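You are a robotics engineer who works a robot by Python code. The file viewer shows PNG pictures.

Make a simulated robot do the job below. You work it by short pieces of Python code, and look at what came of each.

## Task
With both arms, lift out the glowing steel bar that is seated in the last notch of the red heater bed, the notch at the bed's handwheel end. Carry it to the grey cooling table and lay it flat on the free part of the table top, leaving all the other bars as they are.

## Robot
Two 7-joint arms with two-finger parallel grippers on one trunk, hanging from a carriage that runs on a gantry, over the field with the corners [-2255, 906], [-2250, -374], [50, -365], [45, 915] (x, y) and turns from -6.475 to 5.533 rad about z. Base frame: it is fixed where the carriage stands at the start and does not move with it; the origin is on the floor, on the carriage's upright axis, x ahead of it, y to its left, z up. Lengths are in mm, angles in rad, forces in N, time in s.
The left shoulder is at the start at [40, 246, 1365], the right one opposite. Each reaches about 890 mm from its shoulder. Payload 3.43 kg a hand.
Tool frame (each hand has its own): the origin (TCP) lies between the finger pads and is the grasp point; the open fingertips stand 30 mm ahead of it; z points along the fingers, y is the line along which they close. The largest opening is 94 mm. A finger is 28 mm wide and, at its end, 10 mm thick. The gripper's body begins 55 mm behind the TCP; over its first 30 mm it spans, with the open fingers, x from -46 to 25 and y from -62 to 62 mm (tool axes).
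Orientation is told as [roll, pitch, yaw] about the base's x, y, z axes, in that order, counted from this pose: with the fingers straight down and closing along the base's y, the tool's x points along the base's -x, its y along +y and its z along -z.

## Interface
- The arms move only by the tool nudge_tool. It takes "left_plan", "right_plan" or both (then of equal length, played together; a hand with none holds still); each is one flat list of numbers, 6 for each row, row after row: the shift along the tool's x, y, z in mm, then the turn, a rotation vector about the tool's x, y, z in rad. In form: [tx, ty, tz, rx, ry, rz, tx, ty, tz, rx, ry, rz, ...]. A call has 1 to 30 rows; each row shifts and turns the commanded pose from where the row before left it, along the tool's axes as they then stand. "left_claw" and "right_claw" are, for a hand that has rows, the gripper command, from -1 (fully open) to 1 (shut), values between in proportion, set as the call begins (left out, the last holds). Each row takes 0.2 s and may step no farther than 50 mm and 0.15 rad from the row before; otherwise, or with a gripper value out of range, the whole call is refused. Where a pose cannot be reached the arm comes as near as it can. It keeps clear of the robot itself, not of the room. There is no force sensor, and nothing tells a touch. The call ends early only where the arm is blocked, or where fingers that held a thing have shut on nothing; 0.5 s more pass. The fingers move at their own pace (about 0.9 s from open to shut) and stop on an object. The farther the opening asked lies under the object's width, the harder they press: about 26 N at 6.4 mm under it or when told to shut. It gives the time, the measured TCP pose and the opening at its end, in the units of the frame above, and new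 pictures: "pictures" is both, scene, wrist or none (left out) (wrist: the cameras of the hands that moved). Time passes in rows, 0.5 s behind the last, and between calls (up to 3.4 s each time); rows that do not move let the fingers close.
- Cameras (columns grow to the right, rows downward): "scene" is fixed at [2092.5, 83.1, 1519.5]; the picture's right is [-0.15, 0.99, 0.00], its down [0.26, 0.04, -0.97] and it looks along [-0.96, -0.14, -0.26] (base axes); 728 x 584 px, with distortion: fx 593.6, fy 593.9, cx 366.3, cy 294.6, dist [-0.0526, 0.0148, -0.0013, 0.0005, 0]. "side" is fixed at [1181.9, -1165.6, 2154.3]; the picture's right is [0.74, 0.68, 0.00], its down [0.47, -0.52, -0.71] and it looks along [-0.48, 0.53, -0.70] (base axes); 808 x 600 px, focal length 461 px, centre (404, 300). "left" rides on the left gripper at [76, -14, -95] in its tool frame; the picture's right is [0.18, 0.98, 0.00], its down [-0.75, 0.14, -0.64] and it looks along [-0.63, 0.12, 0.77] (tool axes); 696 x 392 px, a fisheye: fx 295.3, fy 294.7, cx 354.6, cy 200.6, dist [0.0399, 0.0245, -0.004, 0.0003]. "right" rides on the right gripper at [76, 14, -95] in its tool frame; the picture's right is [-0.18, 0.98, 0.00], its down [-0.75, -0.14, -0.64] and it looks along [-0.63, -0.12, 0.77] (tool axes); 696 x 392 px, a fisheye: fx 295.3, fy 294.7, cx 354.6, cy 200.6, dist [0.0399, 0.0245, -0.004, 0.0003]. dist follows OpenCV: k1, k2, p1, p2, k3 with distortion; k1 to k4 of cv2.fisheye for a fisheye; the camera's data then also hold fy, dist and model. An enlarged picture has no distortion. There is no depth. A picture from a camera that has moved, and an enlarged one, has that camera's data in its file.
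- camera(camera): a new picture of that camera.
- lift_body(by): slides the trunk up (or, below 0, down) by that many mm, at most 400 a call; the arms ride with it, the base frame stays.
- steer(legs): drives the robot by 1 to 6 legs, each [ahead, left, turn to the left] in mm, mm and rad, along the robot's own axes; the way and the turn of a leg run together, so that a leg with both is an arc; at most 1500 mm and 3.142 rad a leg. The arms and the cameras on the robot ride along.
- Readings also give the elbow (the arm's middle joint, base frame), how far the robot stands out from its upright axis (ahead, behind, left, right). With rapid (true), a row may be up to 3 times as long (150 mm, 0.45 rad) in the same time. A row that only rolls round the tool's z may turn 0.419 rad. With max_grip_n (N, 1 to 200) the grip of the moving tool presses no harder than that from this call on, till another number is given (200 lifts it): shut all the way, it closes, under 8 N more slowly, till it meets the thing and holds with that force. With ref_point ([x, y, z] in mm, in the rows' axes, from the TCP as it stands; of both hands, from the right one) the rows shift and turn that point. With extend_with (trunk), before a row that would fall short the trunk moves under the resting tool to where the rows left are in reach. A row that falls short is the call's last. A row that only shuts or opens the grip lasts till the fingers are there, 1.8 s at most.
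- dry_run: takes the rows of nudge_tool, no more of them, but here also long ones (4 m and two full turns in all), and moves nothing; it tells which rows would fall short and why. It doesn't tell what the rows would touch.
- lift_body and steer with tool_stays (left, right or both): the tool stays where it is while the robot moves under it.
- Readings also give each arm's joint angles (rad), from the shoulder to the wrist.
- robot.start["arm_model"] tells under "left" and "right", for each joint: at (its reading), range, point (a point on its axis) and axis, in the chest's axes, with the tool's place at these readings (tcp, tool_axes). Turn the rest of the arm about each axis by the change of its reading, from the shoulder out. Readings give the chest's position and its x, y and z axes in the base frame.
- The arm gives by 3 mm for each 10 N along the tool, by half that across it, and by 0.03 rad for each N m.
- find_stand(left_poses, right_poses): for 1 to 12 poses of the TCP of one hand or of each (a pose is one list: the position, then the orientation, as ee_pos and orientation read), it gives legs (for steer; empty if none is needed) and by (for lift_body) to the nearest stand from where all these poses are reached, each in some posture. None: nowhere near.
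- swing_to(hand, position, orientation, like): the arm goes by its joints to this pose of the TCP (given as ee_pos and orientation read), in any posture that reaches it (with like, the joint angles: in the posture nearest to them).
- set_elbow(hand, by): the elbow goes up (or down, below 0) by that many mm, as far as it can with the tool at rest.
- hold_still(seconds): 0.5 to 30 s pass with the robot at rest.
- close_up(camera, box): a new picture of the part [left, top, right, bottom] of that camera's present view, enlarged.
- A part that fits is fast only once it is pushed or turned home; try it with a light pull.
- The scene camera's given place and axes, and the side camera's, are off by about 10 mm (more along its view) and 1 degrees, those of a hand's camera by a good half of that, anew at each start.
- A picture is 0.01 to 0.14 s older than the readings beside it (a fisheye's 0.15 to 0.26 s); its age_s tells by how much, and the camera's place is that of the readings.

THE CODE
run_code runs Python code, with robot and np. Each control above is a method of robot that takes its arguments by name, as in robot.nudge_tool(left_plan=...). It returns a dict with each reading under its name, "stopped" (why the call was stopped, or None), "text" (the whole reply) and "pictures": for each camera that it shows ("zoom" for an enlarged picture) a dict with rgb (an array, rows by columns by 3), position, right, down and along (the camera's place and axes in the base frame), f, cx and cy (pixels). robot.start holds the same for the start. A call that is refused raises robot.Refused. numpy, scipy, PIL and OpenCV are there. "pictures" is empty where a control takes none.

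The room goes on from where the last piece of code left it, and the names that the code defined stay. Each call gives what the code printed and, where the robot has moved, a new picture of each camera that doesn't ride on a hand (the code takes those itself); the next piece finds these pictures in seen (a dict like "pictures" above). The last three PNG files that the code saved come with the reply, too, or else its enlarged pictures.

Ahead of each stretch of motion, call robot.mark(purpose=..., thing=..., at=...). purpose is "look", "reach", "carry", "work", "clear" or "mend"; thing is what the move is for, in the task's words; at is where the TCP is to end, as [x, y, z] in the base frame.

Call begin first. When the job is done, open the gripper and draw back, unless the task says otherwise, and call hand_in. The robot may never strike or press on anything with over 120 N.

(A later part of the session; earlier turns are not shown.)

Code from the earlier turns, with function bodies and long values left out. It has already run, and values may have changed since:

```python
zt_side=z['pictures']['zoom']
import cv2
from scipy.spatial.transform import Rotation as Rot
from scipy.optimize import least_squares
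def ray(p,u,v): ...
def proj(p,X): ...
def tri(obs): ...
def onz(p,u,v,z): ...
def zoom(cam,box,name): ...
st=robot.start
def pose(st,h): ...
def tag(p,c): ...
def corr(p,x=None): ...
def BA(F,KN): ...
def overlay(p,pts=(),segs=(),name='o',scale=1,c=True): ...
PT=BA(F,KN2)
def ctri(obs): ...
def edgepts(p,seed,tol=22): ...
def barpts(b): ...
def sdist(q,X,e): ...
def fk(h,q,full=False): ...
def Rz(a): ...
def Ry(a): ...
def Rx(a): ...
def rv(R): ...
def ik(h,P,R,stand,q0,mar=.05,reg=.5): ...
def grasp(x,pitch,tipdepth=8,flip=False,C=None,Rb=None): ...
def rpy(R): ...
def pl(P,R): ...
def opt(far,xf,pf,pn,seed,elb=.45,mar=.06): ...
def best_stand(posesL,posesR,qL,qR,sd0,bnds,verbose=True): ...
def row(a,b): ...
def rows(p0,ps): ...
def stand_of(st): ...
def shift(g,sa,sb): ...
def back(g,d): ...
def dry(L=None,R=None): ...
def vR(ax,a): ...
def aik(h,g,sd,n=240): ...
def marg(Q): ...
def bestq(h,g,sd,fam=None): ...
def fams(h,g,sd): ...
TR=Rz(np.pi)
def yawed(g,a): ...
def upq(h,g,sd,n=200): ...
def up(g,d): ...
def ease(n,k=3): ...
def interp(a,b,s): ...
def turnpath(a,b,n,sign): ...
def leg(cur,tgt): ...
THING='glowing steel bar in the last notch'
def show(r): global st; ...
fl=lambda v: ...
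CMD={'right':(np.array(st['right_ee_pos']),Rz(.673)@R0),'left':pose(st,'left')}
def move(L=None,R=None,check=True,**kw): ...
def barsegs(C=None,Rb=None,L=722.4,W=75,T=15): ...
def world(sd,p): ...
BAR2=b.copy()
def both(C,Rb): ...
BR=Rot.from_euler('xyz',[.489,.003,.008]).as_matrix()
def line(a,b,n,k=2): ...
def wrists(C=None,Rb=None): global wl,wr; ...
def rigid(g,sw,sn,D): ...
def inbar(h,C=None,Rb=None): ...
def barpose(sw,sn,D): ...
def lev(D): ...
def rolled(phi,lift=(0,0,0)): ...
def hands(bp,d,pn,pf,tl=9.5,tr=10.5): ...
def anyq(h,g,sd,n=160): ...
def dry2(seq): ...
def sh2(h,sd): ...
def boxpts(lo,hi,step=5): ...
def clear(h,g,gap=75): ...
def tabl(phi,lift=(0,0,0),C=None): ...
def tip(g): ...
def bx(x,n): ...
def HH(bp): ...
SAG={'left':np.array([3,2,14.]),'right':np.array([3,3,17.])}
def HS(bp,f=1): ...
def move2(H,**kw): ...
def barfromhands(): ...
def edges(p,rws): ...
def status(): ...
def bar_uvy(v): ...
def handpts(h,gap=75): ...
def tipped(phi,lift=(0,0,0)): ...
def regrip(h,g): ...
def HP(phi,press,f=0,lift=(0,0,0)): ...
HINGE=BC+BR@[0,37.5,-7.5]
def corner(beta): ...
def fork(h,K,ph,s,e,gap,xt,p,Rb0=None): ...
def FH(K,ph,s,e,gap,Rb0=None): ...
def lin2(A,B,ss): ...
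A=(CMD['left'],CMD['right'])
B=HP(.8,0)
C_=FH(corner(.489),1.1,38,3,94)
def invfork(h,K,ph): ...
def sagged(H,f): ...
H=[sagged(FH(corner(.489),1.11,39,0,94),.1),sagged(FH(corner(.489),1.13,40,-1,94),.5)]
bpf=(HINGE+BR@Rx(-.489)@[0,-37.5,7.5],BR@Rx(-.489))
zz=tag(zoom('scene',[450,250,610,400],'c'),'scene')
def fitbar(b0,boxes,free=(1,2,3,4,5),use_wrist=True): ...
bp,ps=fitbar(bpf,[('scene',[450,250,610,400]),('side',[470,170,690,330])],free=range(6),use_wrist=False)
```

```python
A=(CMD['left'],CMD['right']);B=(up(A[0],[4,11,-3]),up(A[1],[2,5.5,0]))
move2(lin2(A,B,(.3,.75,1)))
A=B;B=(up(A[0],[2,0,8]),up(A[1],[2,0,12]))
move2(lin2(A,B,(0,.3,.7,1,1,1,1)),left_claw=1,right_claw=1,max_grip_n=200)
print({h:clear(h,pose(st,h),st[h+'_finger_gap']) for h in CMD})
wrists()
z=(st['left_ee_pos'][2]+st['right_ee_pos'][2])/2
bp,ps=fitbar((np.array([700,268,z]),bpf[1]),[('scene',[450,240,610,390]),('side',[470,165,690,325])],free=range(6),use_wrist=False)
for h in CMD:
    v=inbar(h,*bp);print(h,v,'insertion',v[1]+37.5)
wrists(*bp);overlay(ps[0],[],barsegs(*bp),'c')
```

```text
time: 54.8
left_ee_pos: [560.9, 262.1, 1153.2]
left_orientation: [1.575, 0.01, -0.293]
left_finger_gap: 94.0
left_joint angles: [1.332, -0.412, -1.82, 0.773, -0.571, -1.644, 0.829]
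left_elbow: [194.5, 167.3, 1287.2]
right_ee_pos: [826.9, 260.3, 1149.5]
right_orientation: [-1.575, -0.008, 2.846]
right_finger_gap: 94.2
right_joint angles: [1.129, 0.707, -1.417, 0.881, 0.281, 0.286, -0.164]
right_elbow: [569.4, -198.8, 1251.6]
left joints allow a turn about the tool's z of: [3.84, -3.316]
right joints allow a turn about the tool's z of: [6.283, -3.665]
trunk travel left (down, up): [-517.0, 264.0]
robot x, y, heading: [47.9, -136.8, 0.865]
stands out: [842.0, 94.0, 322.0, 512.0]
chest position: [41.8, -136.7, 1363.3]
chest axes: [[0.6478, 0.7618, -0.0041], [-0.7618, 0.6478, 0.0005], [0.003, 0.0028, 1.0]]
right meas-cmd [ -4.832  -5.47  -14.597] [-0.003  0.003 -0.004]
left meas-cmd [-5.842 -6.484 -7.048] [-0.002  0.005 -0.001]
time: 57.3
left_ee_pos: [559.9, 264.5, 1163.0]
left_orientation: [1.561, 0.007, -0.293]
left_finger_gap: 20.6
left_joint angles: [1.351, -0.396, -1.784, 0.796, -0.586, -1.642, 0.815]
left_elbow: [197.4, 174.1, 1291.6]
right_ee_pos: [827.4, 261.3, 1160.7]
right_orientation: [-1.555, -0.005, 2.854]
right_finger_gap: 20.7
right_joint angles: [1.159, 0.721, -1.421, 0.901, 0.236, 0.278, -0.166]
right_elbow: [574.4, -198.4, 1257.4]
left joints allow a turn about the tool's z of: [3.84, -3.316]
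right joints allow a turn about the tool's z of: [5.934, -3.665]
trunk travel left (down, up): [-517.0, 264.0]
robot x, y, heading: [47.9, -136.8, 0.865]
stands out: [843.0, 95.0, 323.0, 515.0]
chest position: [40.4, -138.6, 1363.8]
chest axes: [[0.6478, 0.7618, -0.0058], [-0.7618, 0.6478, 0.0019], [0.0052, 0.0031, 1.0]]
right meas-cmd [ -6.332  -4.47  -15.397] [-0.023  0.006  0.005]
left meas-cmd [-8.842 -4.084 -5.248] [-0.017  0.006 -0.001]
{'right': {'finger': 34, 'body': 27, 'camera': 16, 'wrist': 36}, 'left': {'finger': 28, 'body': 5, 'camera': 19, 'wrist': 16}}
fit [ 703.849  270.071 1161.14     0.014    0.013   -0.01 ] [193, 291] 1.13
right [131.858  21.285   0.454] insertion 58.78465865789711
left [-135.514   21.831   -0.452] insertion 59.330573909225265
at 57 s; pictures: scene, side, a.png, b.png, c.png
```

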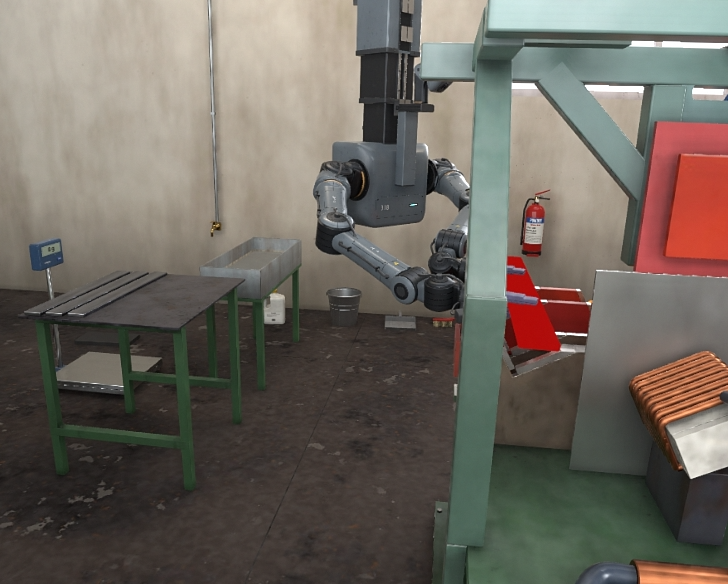

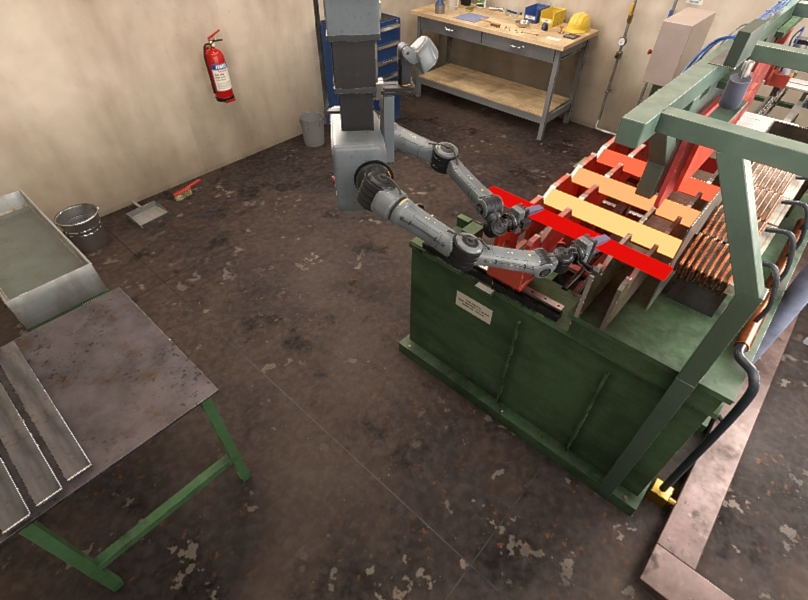

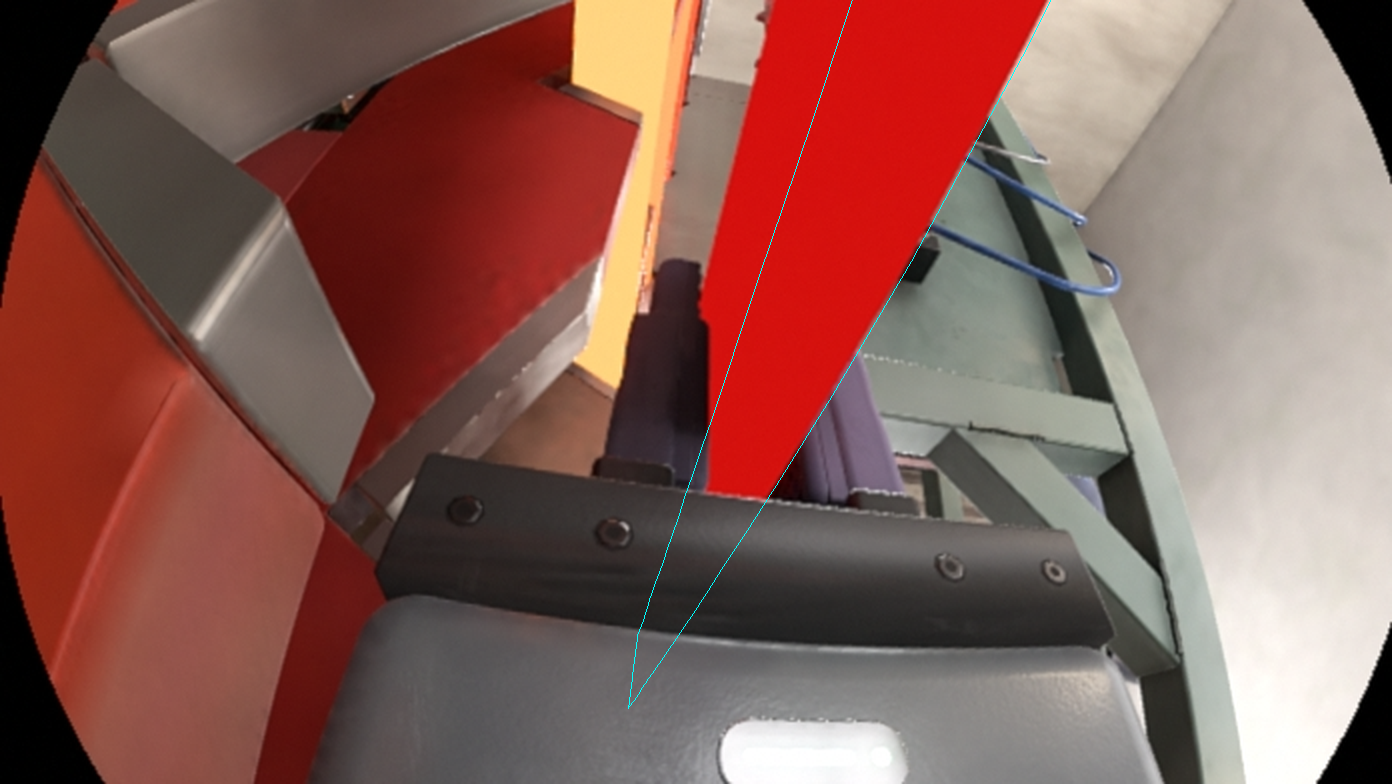

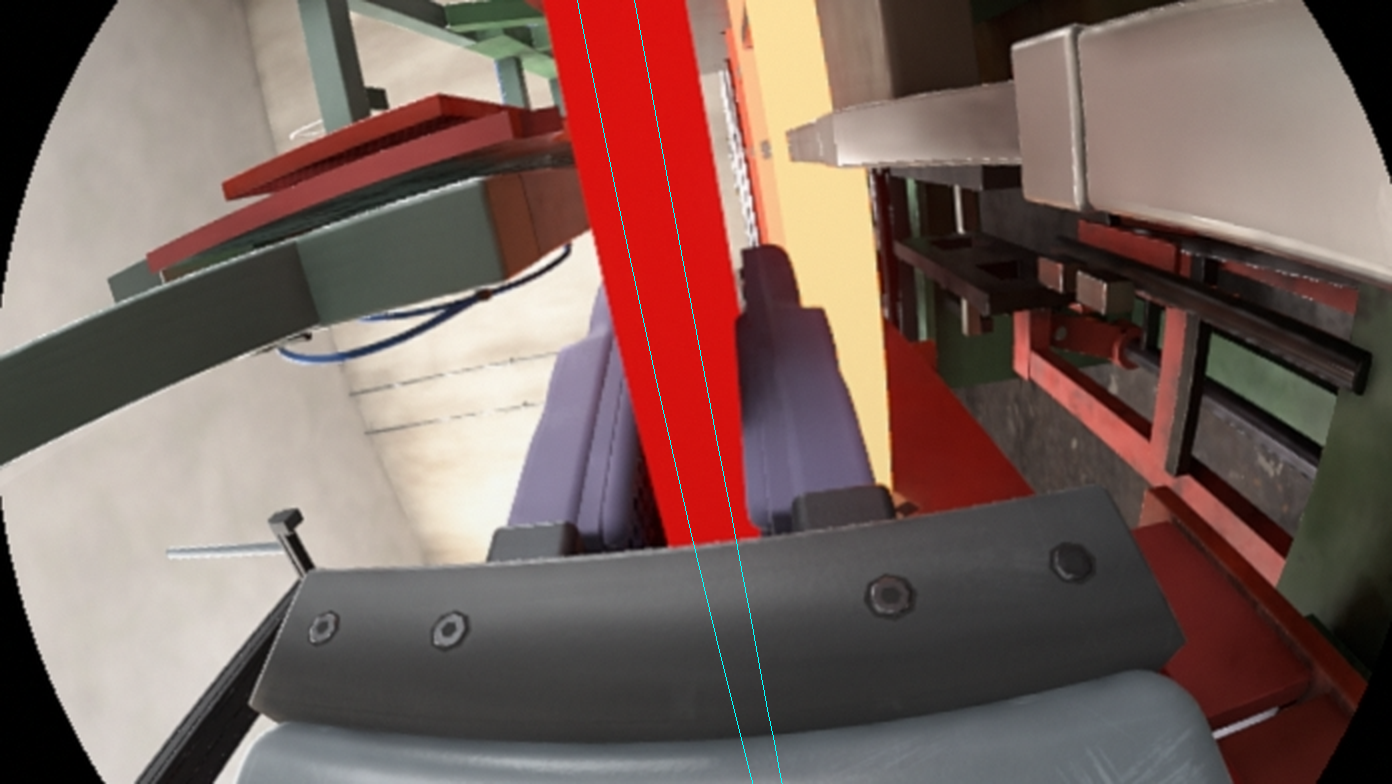

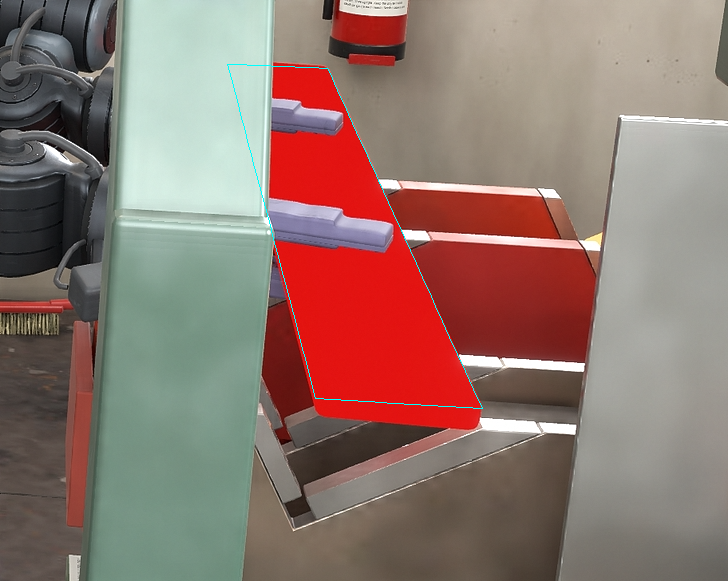

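```python
ST_HOLD=st;SD=stand_of(st);wl_h,wr_h=wl,wr
B0=(bp[0].copy(),Rz(-.01))
OFF0={'left':np.array([7.5,4.3,6.9]),'right':np.array([7.5,4.3,13.7])}
REL={h:(B0[1].T@(CMD[h][0]-OFF0[h]-B0[0]),B0[1].T@CMD[h][1]) for h in CMD};print({h:REL[h][0] for h in REL})
RELM={h:(bp[1].T@(pose(st,h)[0]-bp[0]),bp[1].T@pose(st,h)[1]) for h in CMD}
def HB(b,off):return tuple((b[0]+b[1]@REL[h][0]+off[h],b[1]@REL[h][1]) for h in ('left','right'))
def barnow():
    cs=[];Rs=[]
    for h in ('left','right'):
        P,R=pose(st,h);Rb=R@RELM[h][1].T;Rs.append(Rb);cs.append(P+Rb@(np.array([135 if h=='right' else -135,0,0])-RELM[h][0]))
    x=cs[1]-cs[0];dd=np.linalg.norm(x);x/=dd;y=Rs[0][:,1]+Rs[1][:,1];y-=x*(x@y);y/=np.linalg.norm(y)
    b=((cs[0]+cs[1])/2,np.stack([x,y,np.cross(x,y)],1));print('bar',b[0],Rot.from_matrix(b[1]).as_euler('xyz'),'span',dd.round(1));return b
SDT=(-304,-303,-1.5,1000)
OFF1={'left':np.array([0,0,8.]),'right':np.array([0,0,11.])}
BT=(np.array([-322,-1065,800.]),TR@Rx(-.52))
CAR=shift((np.array([-322,-990,895.]),TR@Rx(.05)),SDT,SD);print(CAR[0],Rot.from_matrix(CAR[1]).as_euler('xyz'))
def smooth(t):t=np.clip(t,0,1);return t*t*(3-2*t)
H=[];N=18
for i in range(1,N+1):
    t=i/N;sz=smooth(t/.5);sh=smooth((t-.2)/.8)
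    b=interp(B0,CAR,sh);b[0][2]=B0[0][2]+(CAR[0][2]-B0[0][2])*sz
    H.append(HB(b,{h:OFF0[h]+(OFF1[h]-OFF0[h])*sh for h in CMD}))
print([min(clear('left',up(h[0],[-8,-4,-6]),20).values()) for h in H],[min(clear('right',up(h[1],[-6,-4,-15]),20).values()) for h in H])
rest=[HB(shift(b,SDT,SD),OFF1) for b in (BT,up(BT,[0,70,-5]),up(BT,[0,190,110]))]
print(dry2(H+rest))
print([round(float(bestq('left',h[0],SD)[0]),2) for h in rest],[round(float(bestq('right',h[1],SD)[0]),2) for h in rest])
rw=np.array(rows(CMD['right'],[h[1] for h in H])).reshape(-1,6);print(np.linalg.norm(rw[:,:3],axis=1).round())
```

```text
{'right': array([122.463,  -7.376,   1.257]), 'left': array([-142.542,   -7.212,    0.208])}
[ 534.202  339.367 1258.8  ] [ 0.05   0.    -0.775]
[6, 8, 18, 99, 99, 99, 99, 99, 99, 99, 99, 99, 99, 99, 99, 99, 99, 99] [17, 24, 31, 99, 99, 99, 99, 99, 99, 99, 99, 99, 99, 99, 99, 99, 99, 99]
every row is in reach
[0.89, 0.89, 0.42] [0.75, 0.55, 0.21]
[ 3.  9. 13. 15. 17. 18. 18. 19. 19. 21. 23. 23. 23. 21. 18. 14.  9.  3.]
at 57 s; pictures: scene, side
```

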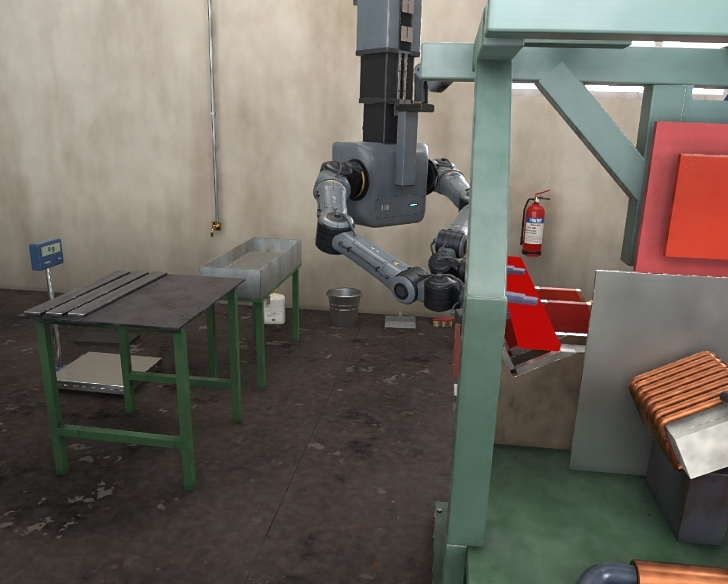

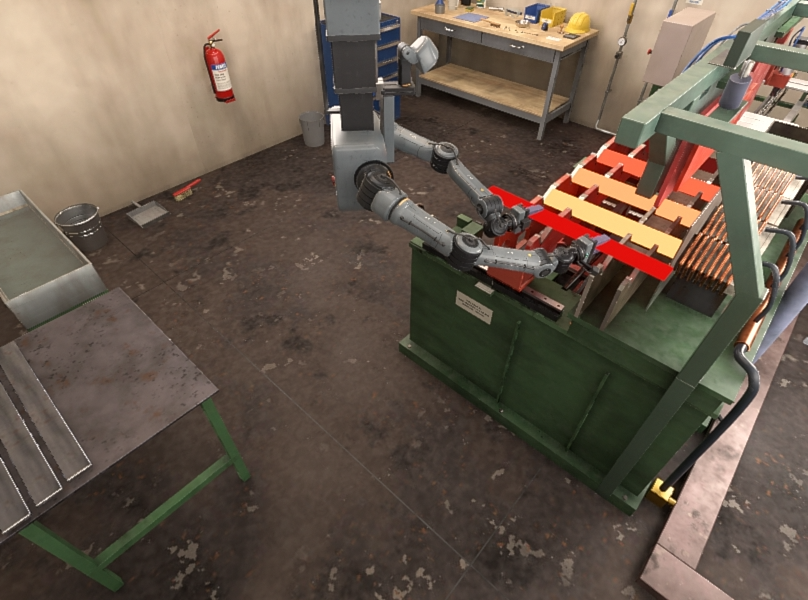

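```python
robot.mark(purpose='carry',thing=THING,at=fl(HB(BT,OFF1)[1][0]))
move2(H)
b=barnow();wrists(*b)
lg=leg(np.array(st['robot x, y, heading']),SDT);print(lg)
x,y,th=st['robot x, y, heading'];P=np.array([x,y]);tr_=[]
for i in range(200):
    P=P+Rz(th+lg[2]*(i+.5)/200)[:2,:2]@lg[:2]/200;tr_.append(P)
print(np.max(tr_,0),np.min(tr_,0),tr_[-1])
```

```text
time: 61.8
left_ee_pos: [422.5, 429.4, 1259.5]
left_orientation: [1.613, 0.011, -1.049]
left_finger_gap: 20.5
left_joint angles: [1.979, 0.436, -2.529, 1.768, 0.616, -0.885, 0.288]
left_elbow: [-18.7, 365.3, 1465.2]
right_ee_pos: [611.0, 244.0, 1262.1]
right_orientation: [-1.615, -0.008, 2.092]
right_finger_gap: 20.7
right_joint angles: [1.738, 0.428, -2.36, 1.709, 1.393, -1.59, -0.654]
right_elbow: [554.1, -100.1, 1392.6]
left joints allow a turn about the tool's z of: [3.316, -4.538]
right joints allow a turn about the tool's z of: [3.665, -4.538]
trunk travel left (down, up): [-517.0, 264.0]
robot x, y, heading: [47.9, -136.8, 0.865]
stands out: [709.0, 94.0, 453.0, 447.0]
chest position: [41.3, -139.0, 1363.5]
chest axes: [[0.6479, 0.7617, -0.0048], [-0.7618, 0.6479, 0.0002], [0.0033, 0.0035, 1.0]]
right meas-cmd [-5.448 -4.329 -8.587] [-0.016  0.005  0.007]
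left meas-cmd [-4.866 -4.606 -7.147] [-0.014  0.008  0.008]
bar [ 529.104  334.89  1260.615] [ 0.069 -0.006 -0.775] span 266.9
[-360.8296625461445, -342.0850953593832, -2.365]
[  48.191 -139.283] [-304.002 -358.163] [-304.002 -303.001]
at 62 s; pictures: scene, side, a.png, b.png
```

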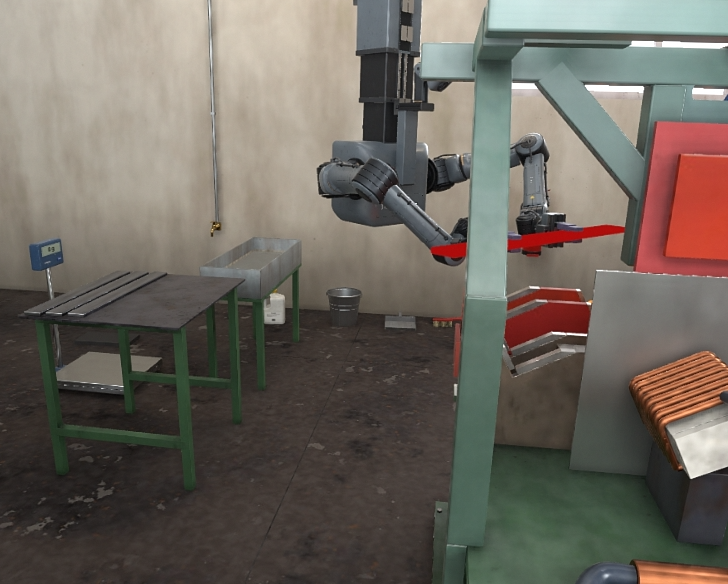

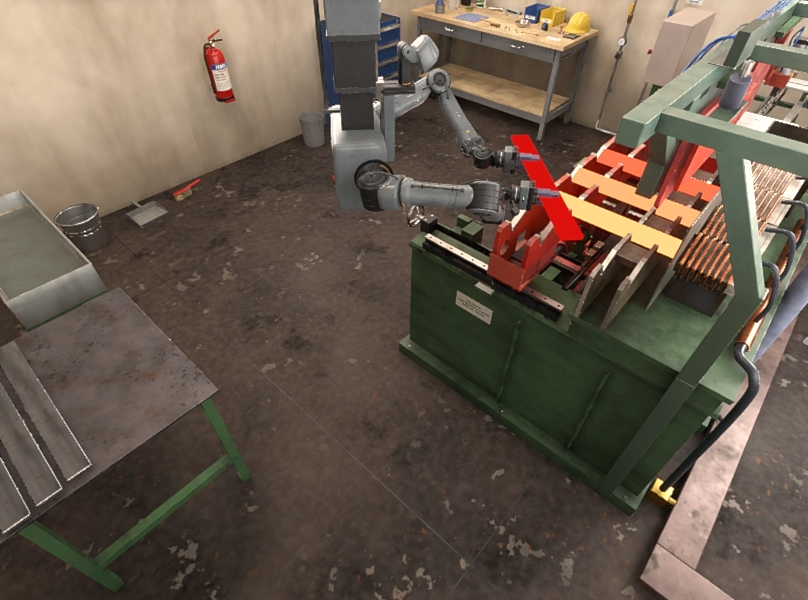

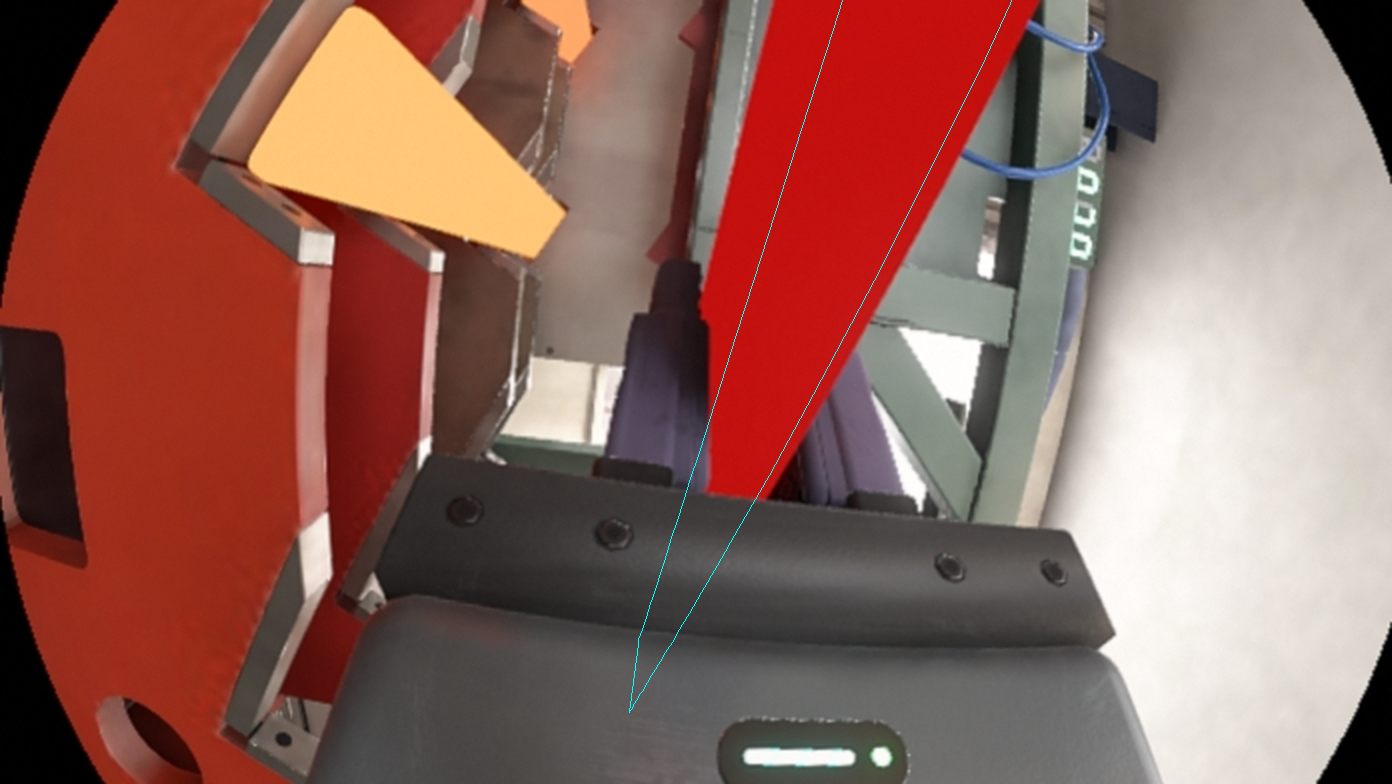

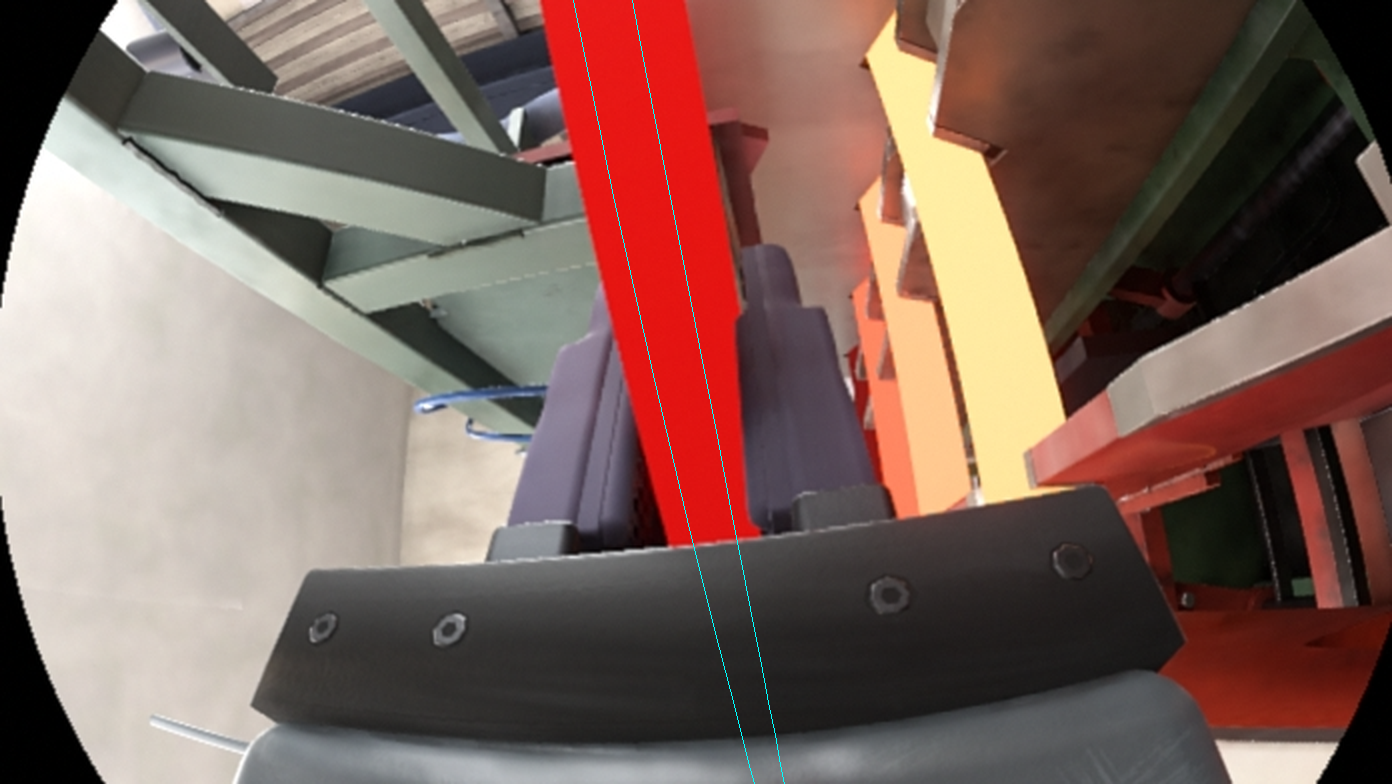

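```python
sd_a=stand_of(st);st_a=st
show(robot.steer(legs=[lg]))
SD=stand_of(st)
for h in CMD:
    CMD[h]=shift(CMD[h],sd_a,SD);P,Rm=pose(st,h);print(h,'meas-cmd',P-CMD[h][0],rv(Rm@CMD[h][1].T))
b=barnow();wrists(*b);wl_t1,wr_t1=wl,wr
TS=[(PT['T1'],PT['T2']),(PT['b1'],PT['b3']),(PT['T1'],PT['T1']+[5,-700,0]),(PT['T2'],PT['T2']+[5,-700,0])]
overlay(wl,[],barsegs(*b)+TS,'a',2);overlay(wr,[],barsegs(*b)+TS,'b',2)
```

```text
time: 67.8
left_ee_pos: [-167.9, -967.8, 1261.3]
left_orientation: [1.614, 0.012, 2.895]
left_finger_gap: 20.5
left_joint angles: [1.979, 0.436, -2.529, 1.768, 0.614, -0.885, 0.29]
left_elbow: [89.7, -603.2, 1467.0]
right_ee_pos: [-433.0, -974.7, 1263.3]
right_orientation: [-1.618, -0.009, -0.253]
right_finger_gap: 20.7
right_joint angles: [1.742, 0.422, -2.365, 1.705, 1.391, -1.597, -0.649]
right_elbow: [-640.7, -694.7, 1395.6]
trunk travel left (down, up): [-517.0, 264.0]
robot x, y, heading: [-309.1, -305.7, -1.475]
stands out: [709.0, 94.0, 454.0, 445.0]
chest position: [-311.9, -299.2, 1364.0]
chest axes: [[0.0958, -0.9954, -0.0048], [0.9954, 0.0958, 0.0009], [-0.0004, -0.0049, 1.0]]
cut short: leg 1
right meas-cmd [ 1.219  7.037 -7.887] [0.011 0.008 0.003]
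left meas-cmd [ 1.393  7.452 -5.847] [0.014 0.004 0.01 ]
bar [-310.361 -978.843 1262.128] [ 0.071 -0.004 -3.113] span 267.7
at 68 s; pictures: scene, side, a.png, b.png
```

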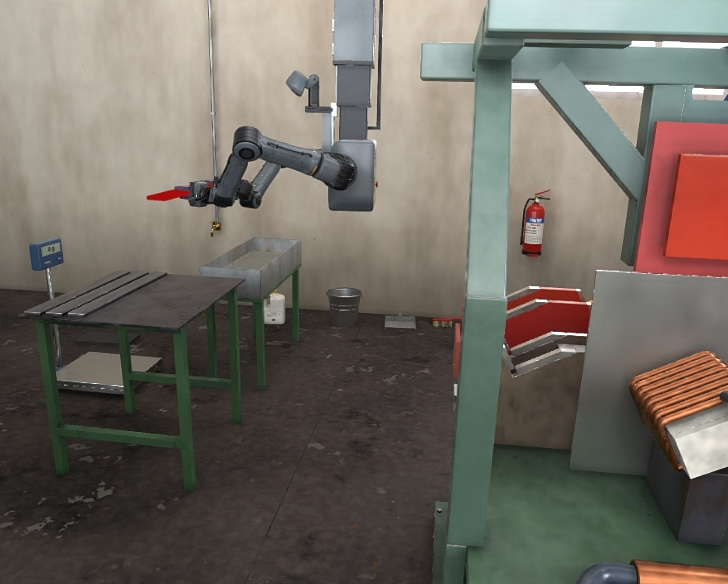

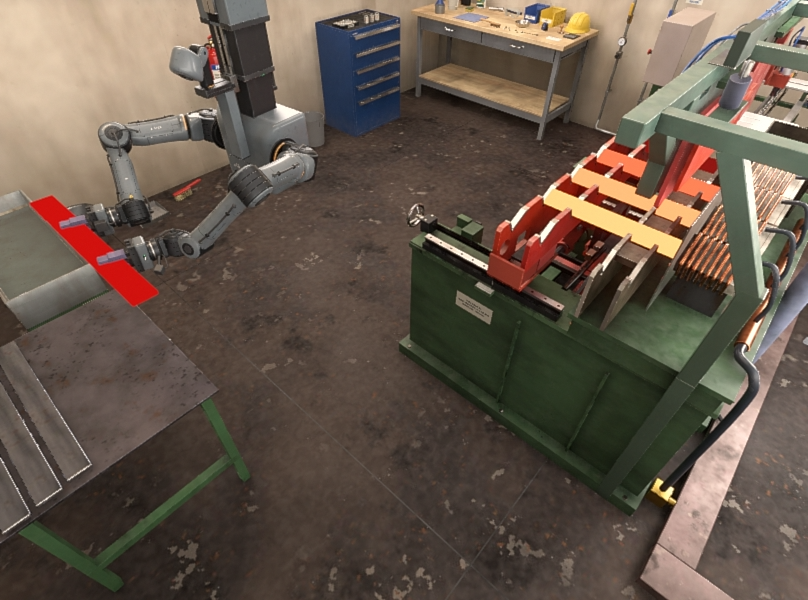

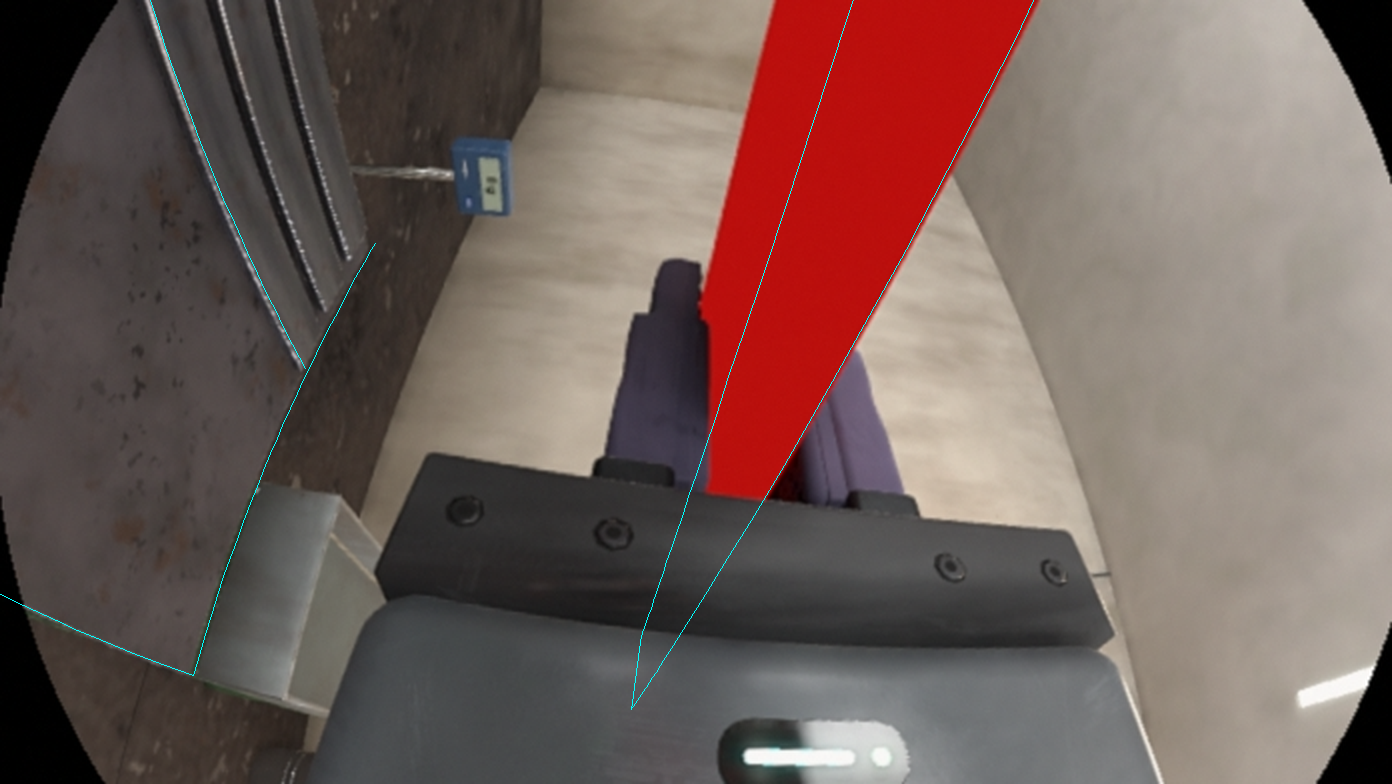

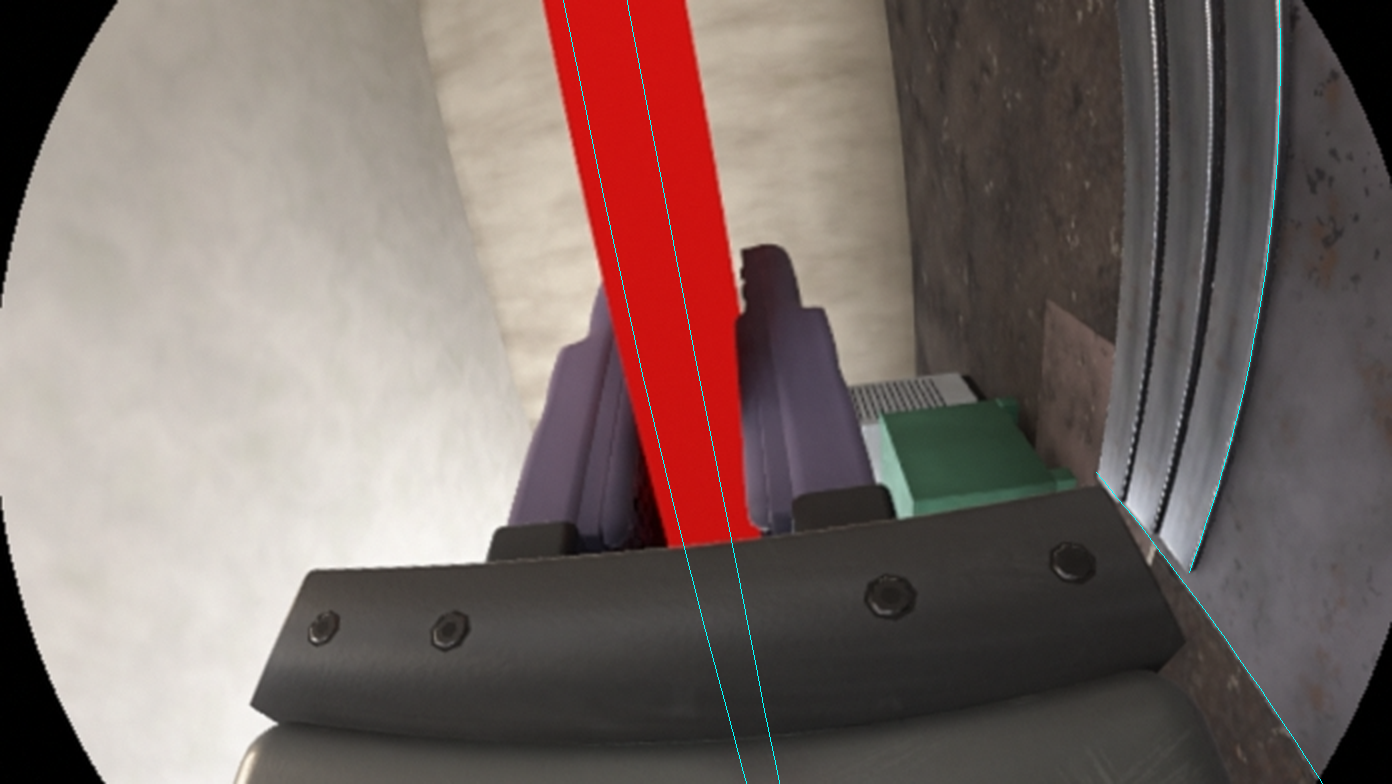

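```python
TR=Rz(np.pi+.004)
OFF1={'left':np.array([-1.3,-7.3,7.]),'right':np.array([-1.3,-7.3,9.])}
BT=(np.array([-322,-1075,800.]),TR@Rx(-.52))
ok=[]
for dz in (-300,-350,-390):
    sd=(SD[0],SD[1],SD[2],SD[3]+dz)
    t=dry2([HB(shift(b,sd,SD),OFF1) for b in (up(BT,[0,0,30]),BT,up(BT,[0,70,-5]),up(BT,[0,180,110]))]);print(dz,t)
    if 'every' in t:ok.append(dz)
if -350 in ok:
    show(robot.lift_body(by=-350))
    for h in CMD:
        CMD[h]=up(CMD[h],[0,0,-350]);P,Rm=pose(st,h);print(h,'meas-cmd',P-CMD[h][0],rv(Rm@CMD[h][1].T))
    b=barnow();wrists(*b);wl_t2,wr_t2=wl,wr
    overlay(wl,[],barsegs(*b)+TS,'a',2);overlay(wr,[],barsegs(*b)+TS,'b',2)
```

```text
-300 every row is in reach
-350 every row is in reach
-390 every row is in reach
time: 72.4
left_ee_pos: [-168.3, -967.0, 908.7]
left_orientation: [1.604, 0.007, 2.891]
left_finger_gap: 20.7
left_joint angles: [1.977, 0.44, -2.525, 1.77, 0.599, -0.88, 0.302]
left_elbow: [92.9, -606.8, 1115.3]
right_ee_pos: [-433.1, -971.8, 909.2]
right_orientation: [-1.606, -0.004, -0.254]
right_finger_gap: 20.7
right_joint angles: [1.733, 0.421, -2.36, 1.703, 1.421, -1.602, -0.684]
right_elbow: [-641.1, -694.1, 1046.2]
trunk travel left (down, up): [-167.0, 614.0]
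robot x, y, heading: [-309.4, -305.6, -1.475]
stands out: [707.0, 95.0, 455.0, 445.0]
chest position: [-313.1, -296.3, 1014.6]
chest axes: [[0.0952, -0.9954, -0.0049], [0.9955, 0.0952, 0.0005], [0.0, -0.0049, 1.0]]
right meas-cmd [  1.119   9.937 -11.987] [0.024 0.01  0.002]
left meas-cmd [ 0.993  8.252 -8.447] [0.025 0.006 0.006]
bar [-310.629 -976.968  908.708] [ 0.059  0.002 -3.121] span 267.4
at 72 s; pictures: scene, side, a.png, b.png
```

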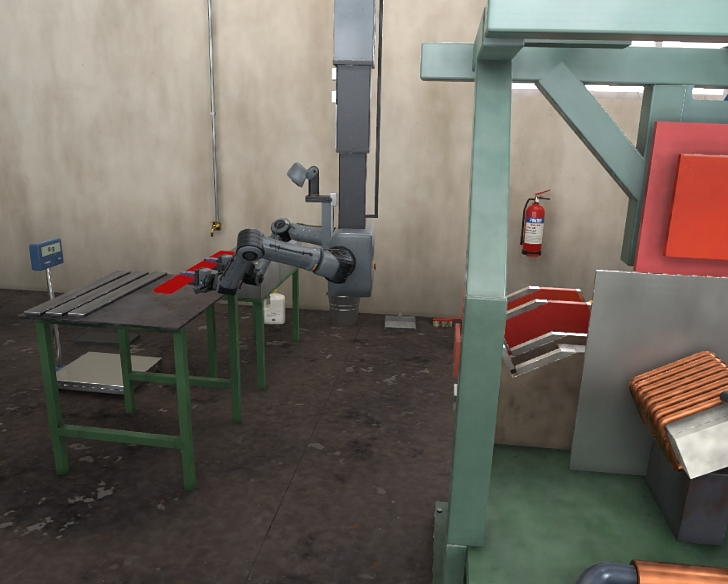

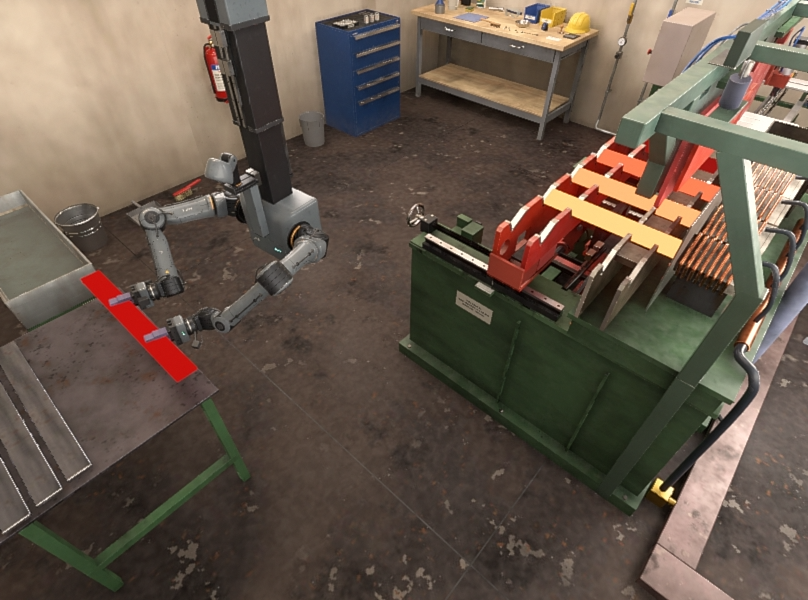

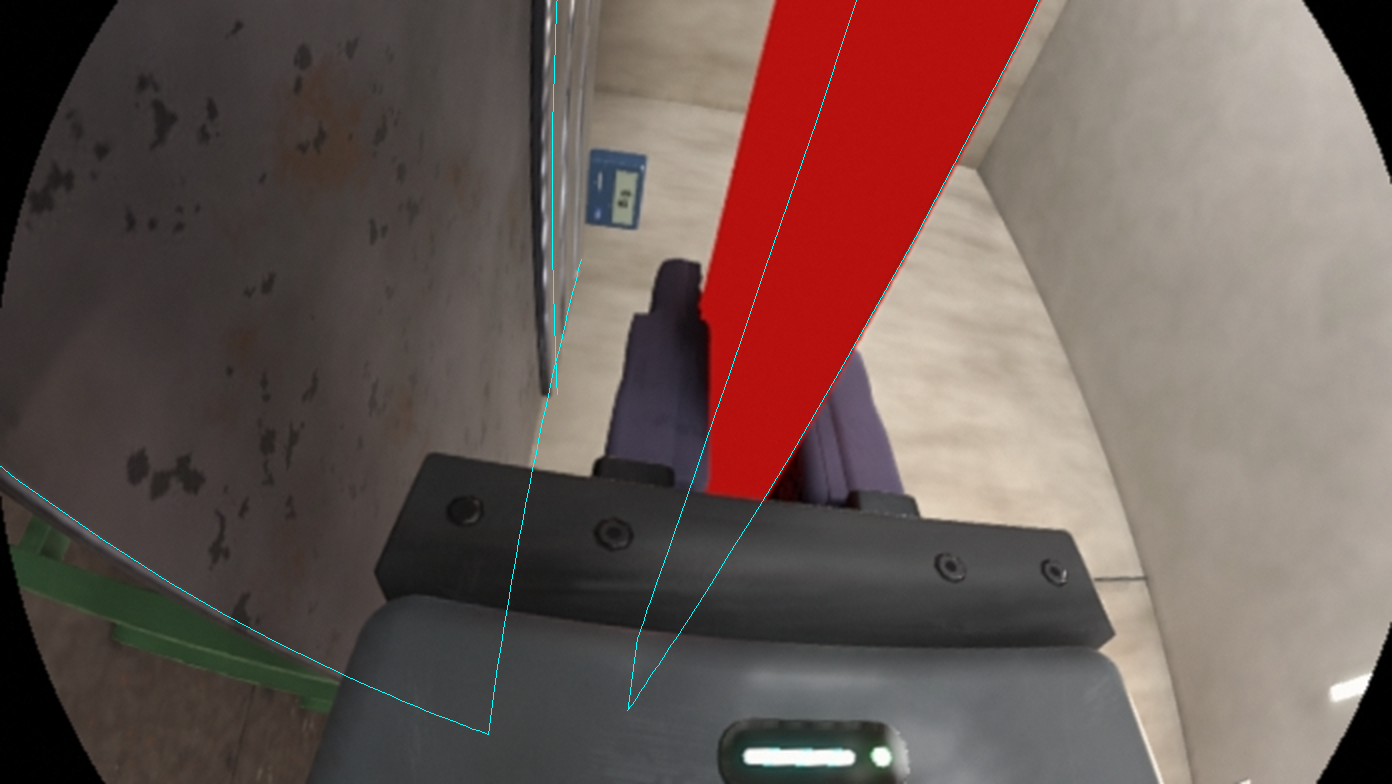

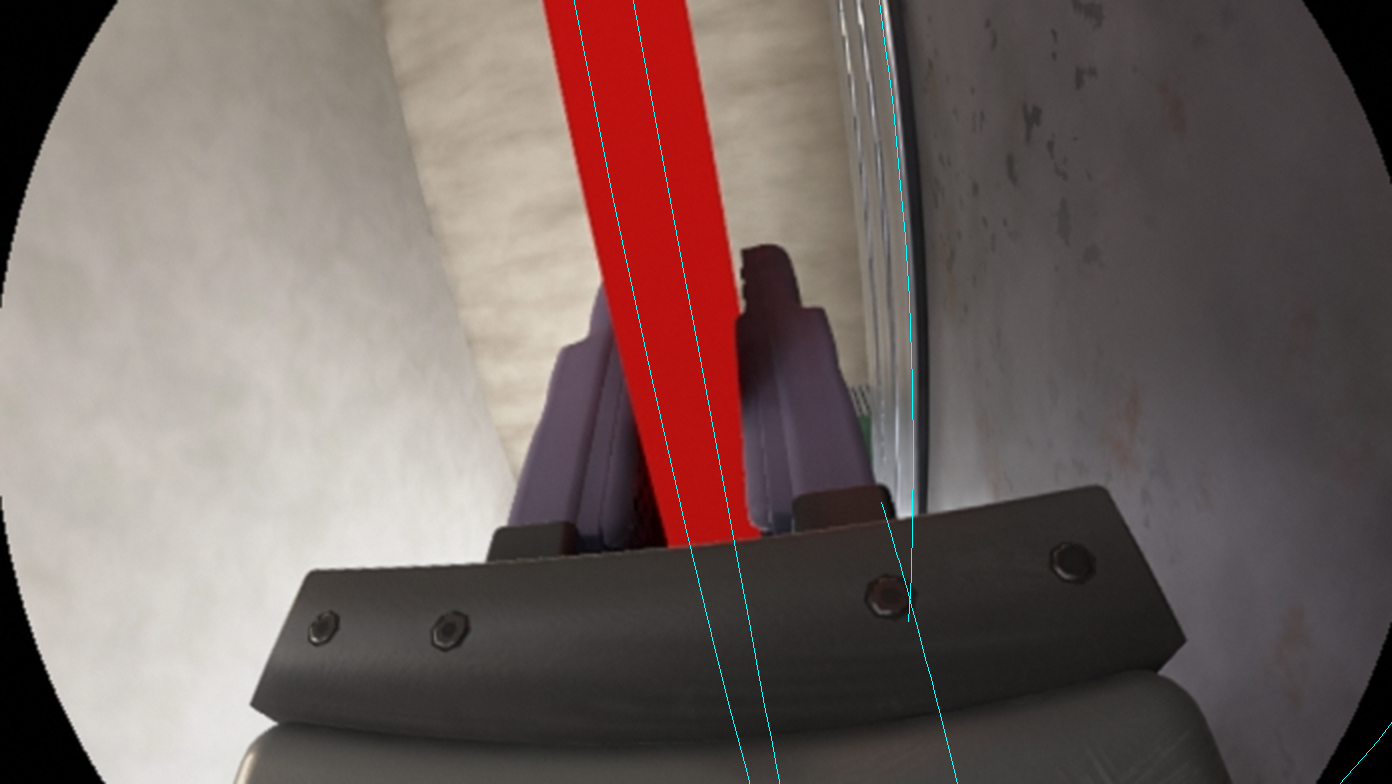

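```python
def warp(p,z,xr,yr,step=1.5):
    xs=np.arange(*xr,step);ys=np.arange(*yr,step);X,Y=np.meshgrid(xs,ys)
    uv=proj(corr(p),np.stack([X.ravel(),Y.ravel(),np.full(X.size,z)],1)).reshape(*X.shape,2).astype(np.float32)
    g=cv2.remap(np.log(p['rgb'].astype(np.float32).mean(2)+5),uv[...,0],uv[...,1],cv2.INTER_LINEAR,borderMode=cv2.BORDER_REPLICATE)
    g=cv2.GaussianBlur(g,(0,0),1.3)-cv2.GaussianBlur(g,(0,0),8);return (g-g.mean())/g.std()
for n,a,c,xr,yr in [('L2-R2',wl_t2,wr_t2,(-380,-220),(-1230,-1000)),('L2-L1',wl_t2,wl_t1,(-400,-180),(-1180,-1020)),('R2-R1',wr_t2,wr_t1,(-400,-220),(-1250,-1120)),('L2-side',wl_t2,zt_side,(-330,-130),(-1120,-930)),('R2-side',wr_t2,zt_side,(-450,-250),(-1200,-1000))]:
    zs_=np.arange(755,790,1.);cc=[(warp(a,z,xr,yr)*warp(c,z,xr,yr)).mean() for z in zs_];i=int(np.argmax(cc));print(n,zs_[i],round(float(cc[i]),2))
bq,ps=fitbar(b,[('scene',[130,225,260,320]),('side',[60,255,240,395])],free=range(6),use_wrist=False)
def lowest(h,g,gap):return {k:round(float((p@g[1].T+g[0])[:,2].min()),1) for k,p in handpts(h,gap).items()}
Z0={h:np.zeros(3) for h in CMD}
for al in (.45,.5,.55):
    bt=(np.array([-322,-1075,800.]),TR@Rx(-al));hh=HB(bt,Z0)
    print(al,'far edge',(bt[0]+bt[1]@[0,37.5,-7.5]).round(1),lowest('left',hh[0],20.7),lowest('right',hh[1],20.7))
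```

```text
L2-R2 771.0 0.09
L2-L1 774.0 0.04
R2-R1 769.0 0.09
L2-side 767.0 0.41
R2-side 772.0 0.24
fit [-307.148 -976.502  910.899    0.035   -0.009   -3.121] [181, 249] 0.73
0.45 far edge [ -321.9 -1105.5   776.9] {'finger': 771.0, 'body': 777.8, 'camera': 800.7, 'wrist': 811.3} {'finger': 772.0, 'body': 778.8, 'camera': 821.4, 'wrist': 812.4}
0.5 far edge [ -321.9 -1104.3   775.4] {'finger': 770.3, 'body': 781.3, 'camera': 804.3, 'wrist': 816.9} {'finger': 771.3, 'body': 782.3, 'camera': 827.1, 'wrist': 817.9}
0.55 far edge [ -321.9 -1103.    774. ] {'finger': 769.7, 'body': 784.8, 'camera': 807.9, 'wrist': 822.5} {'finger': 770.7, 'body': 785.8, 'camera': 832.7, 'wrist': 823.5}
at 72 s; pictures: 221_zoom.png, 222_zoom.png
```

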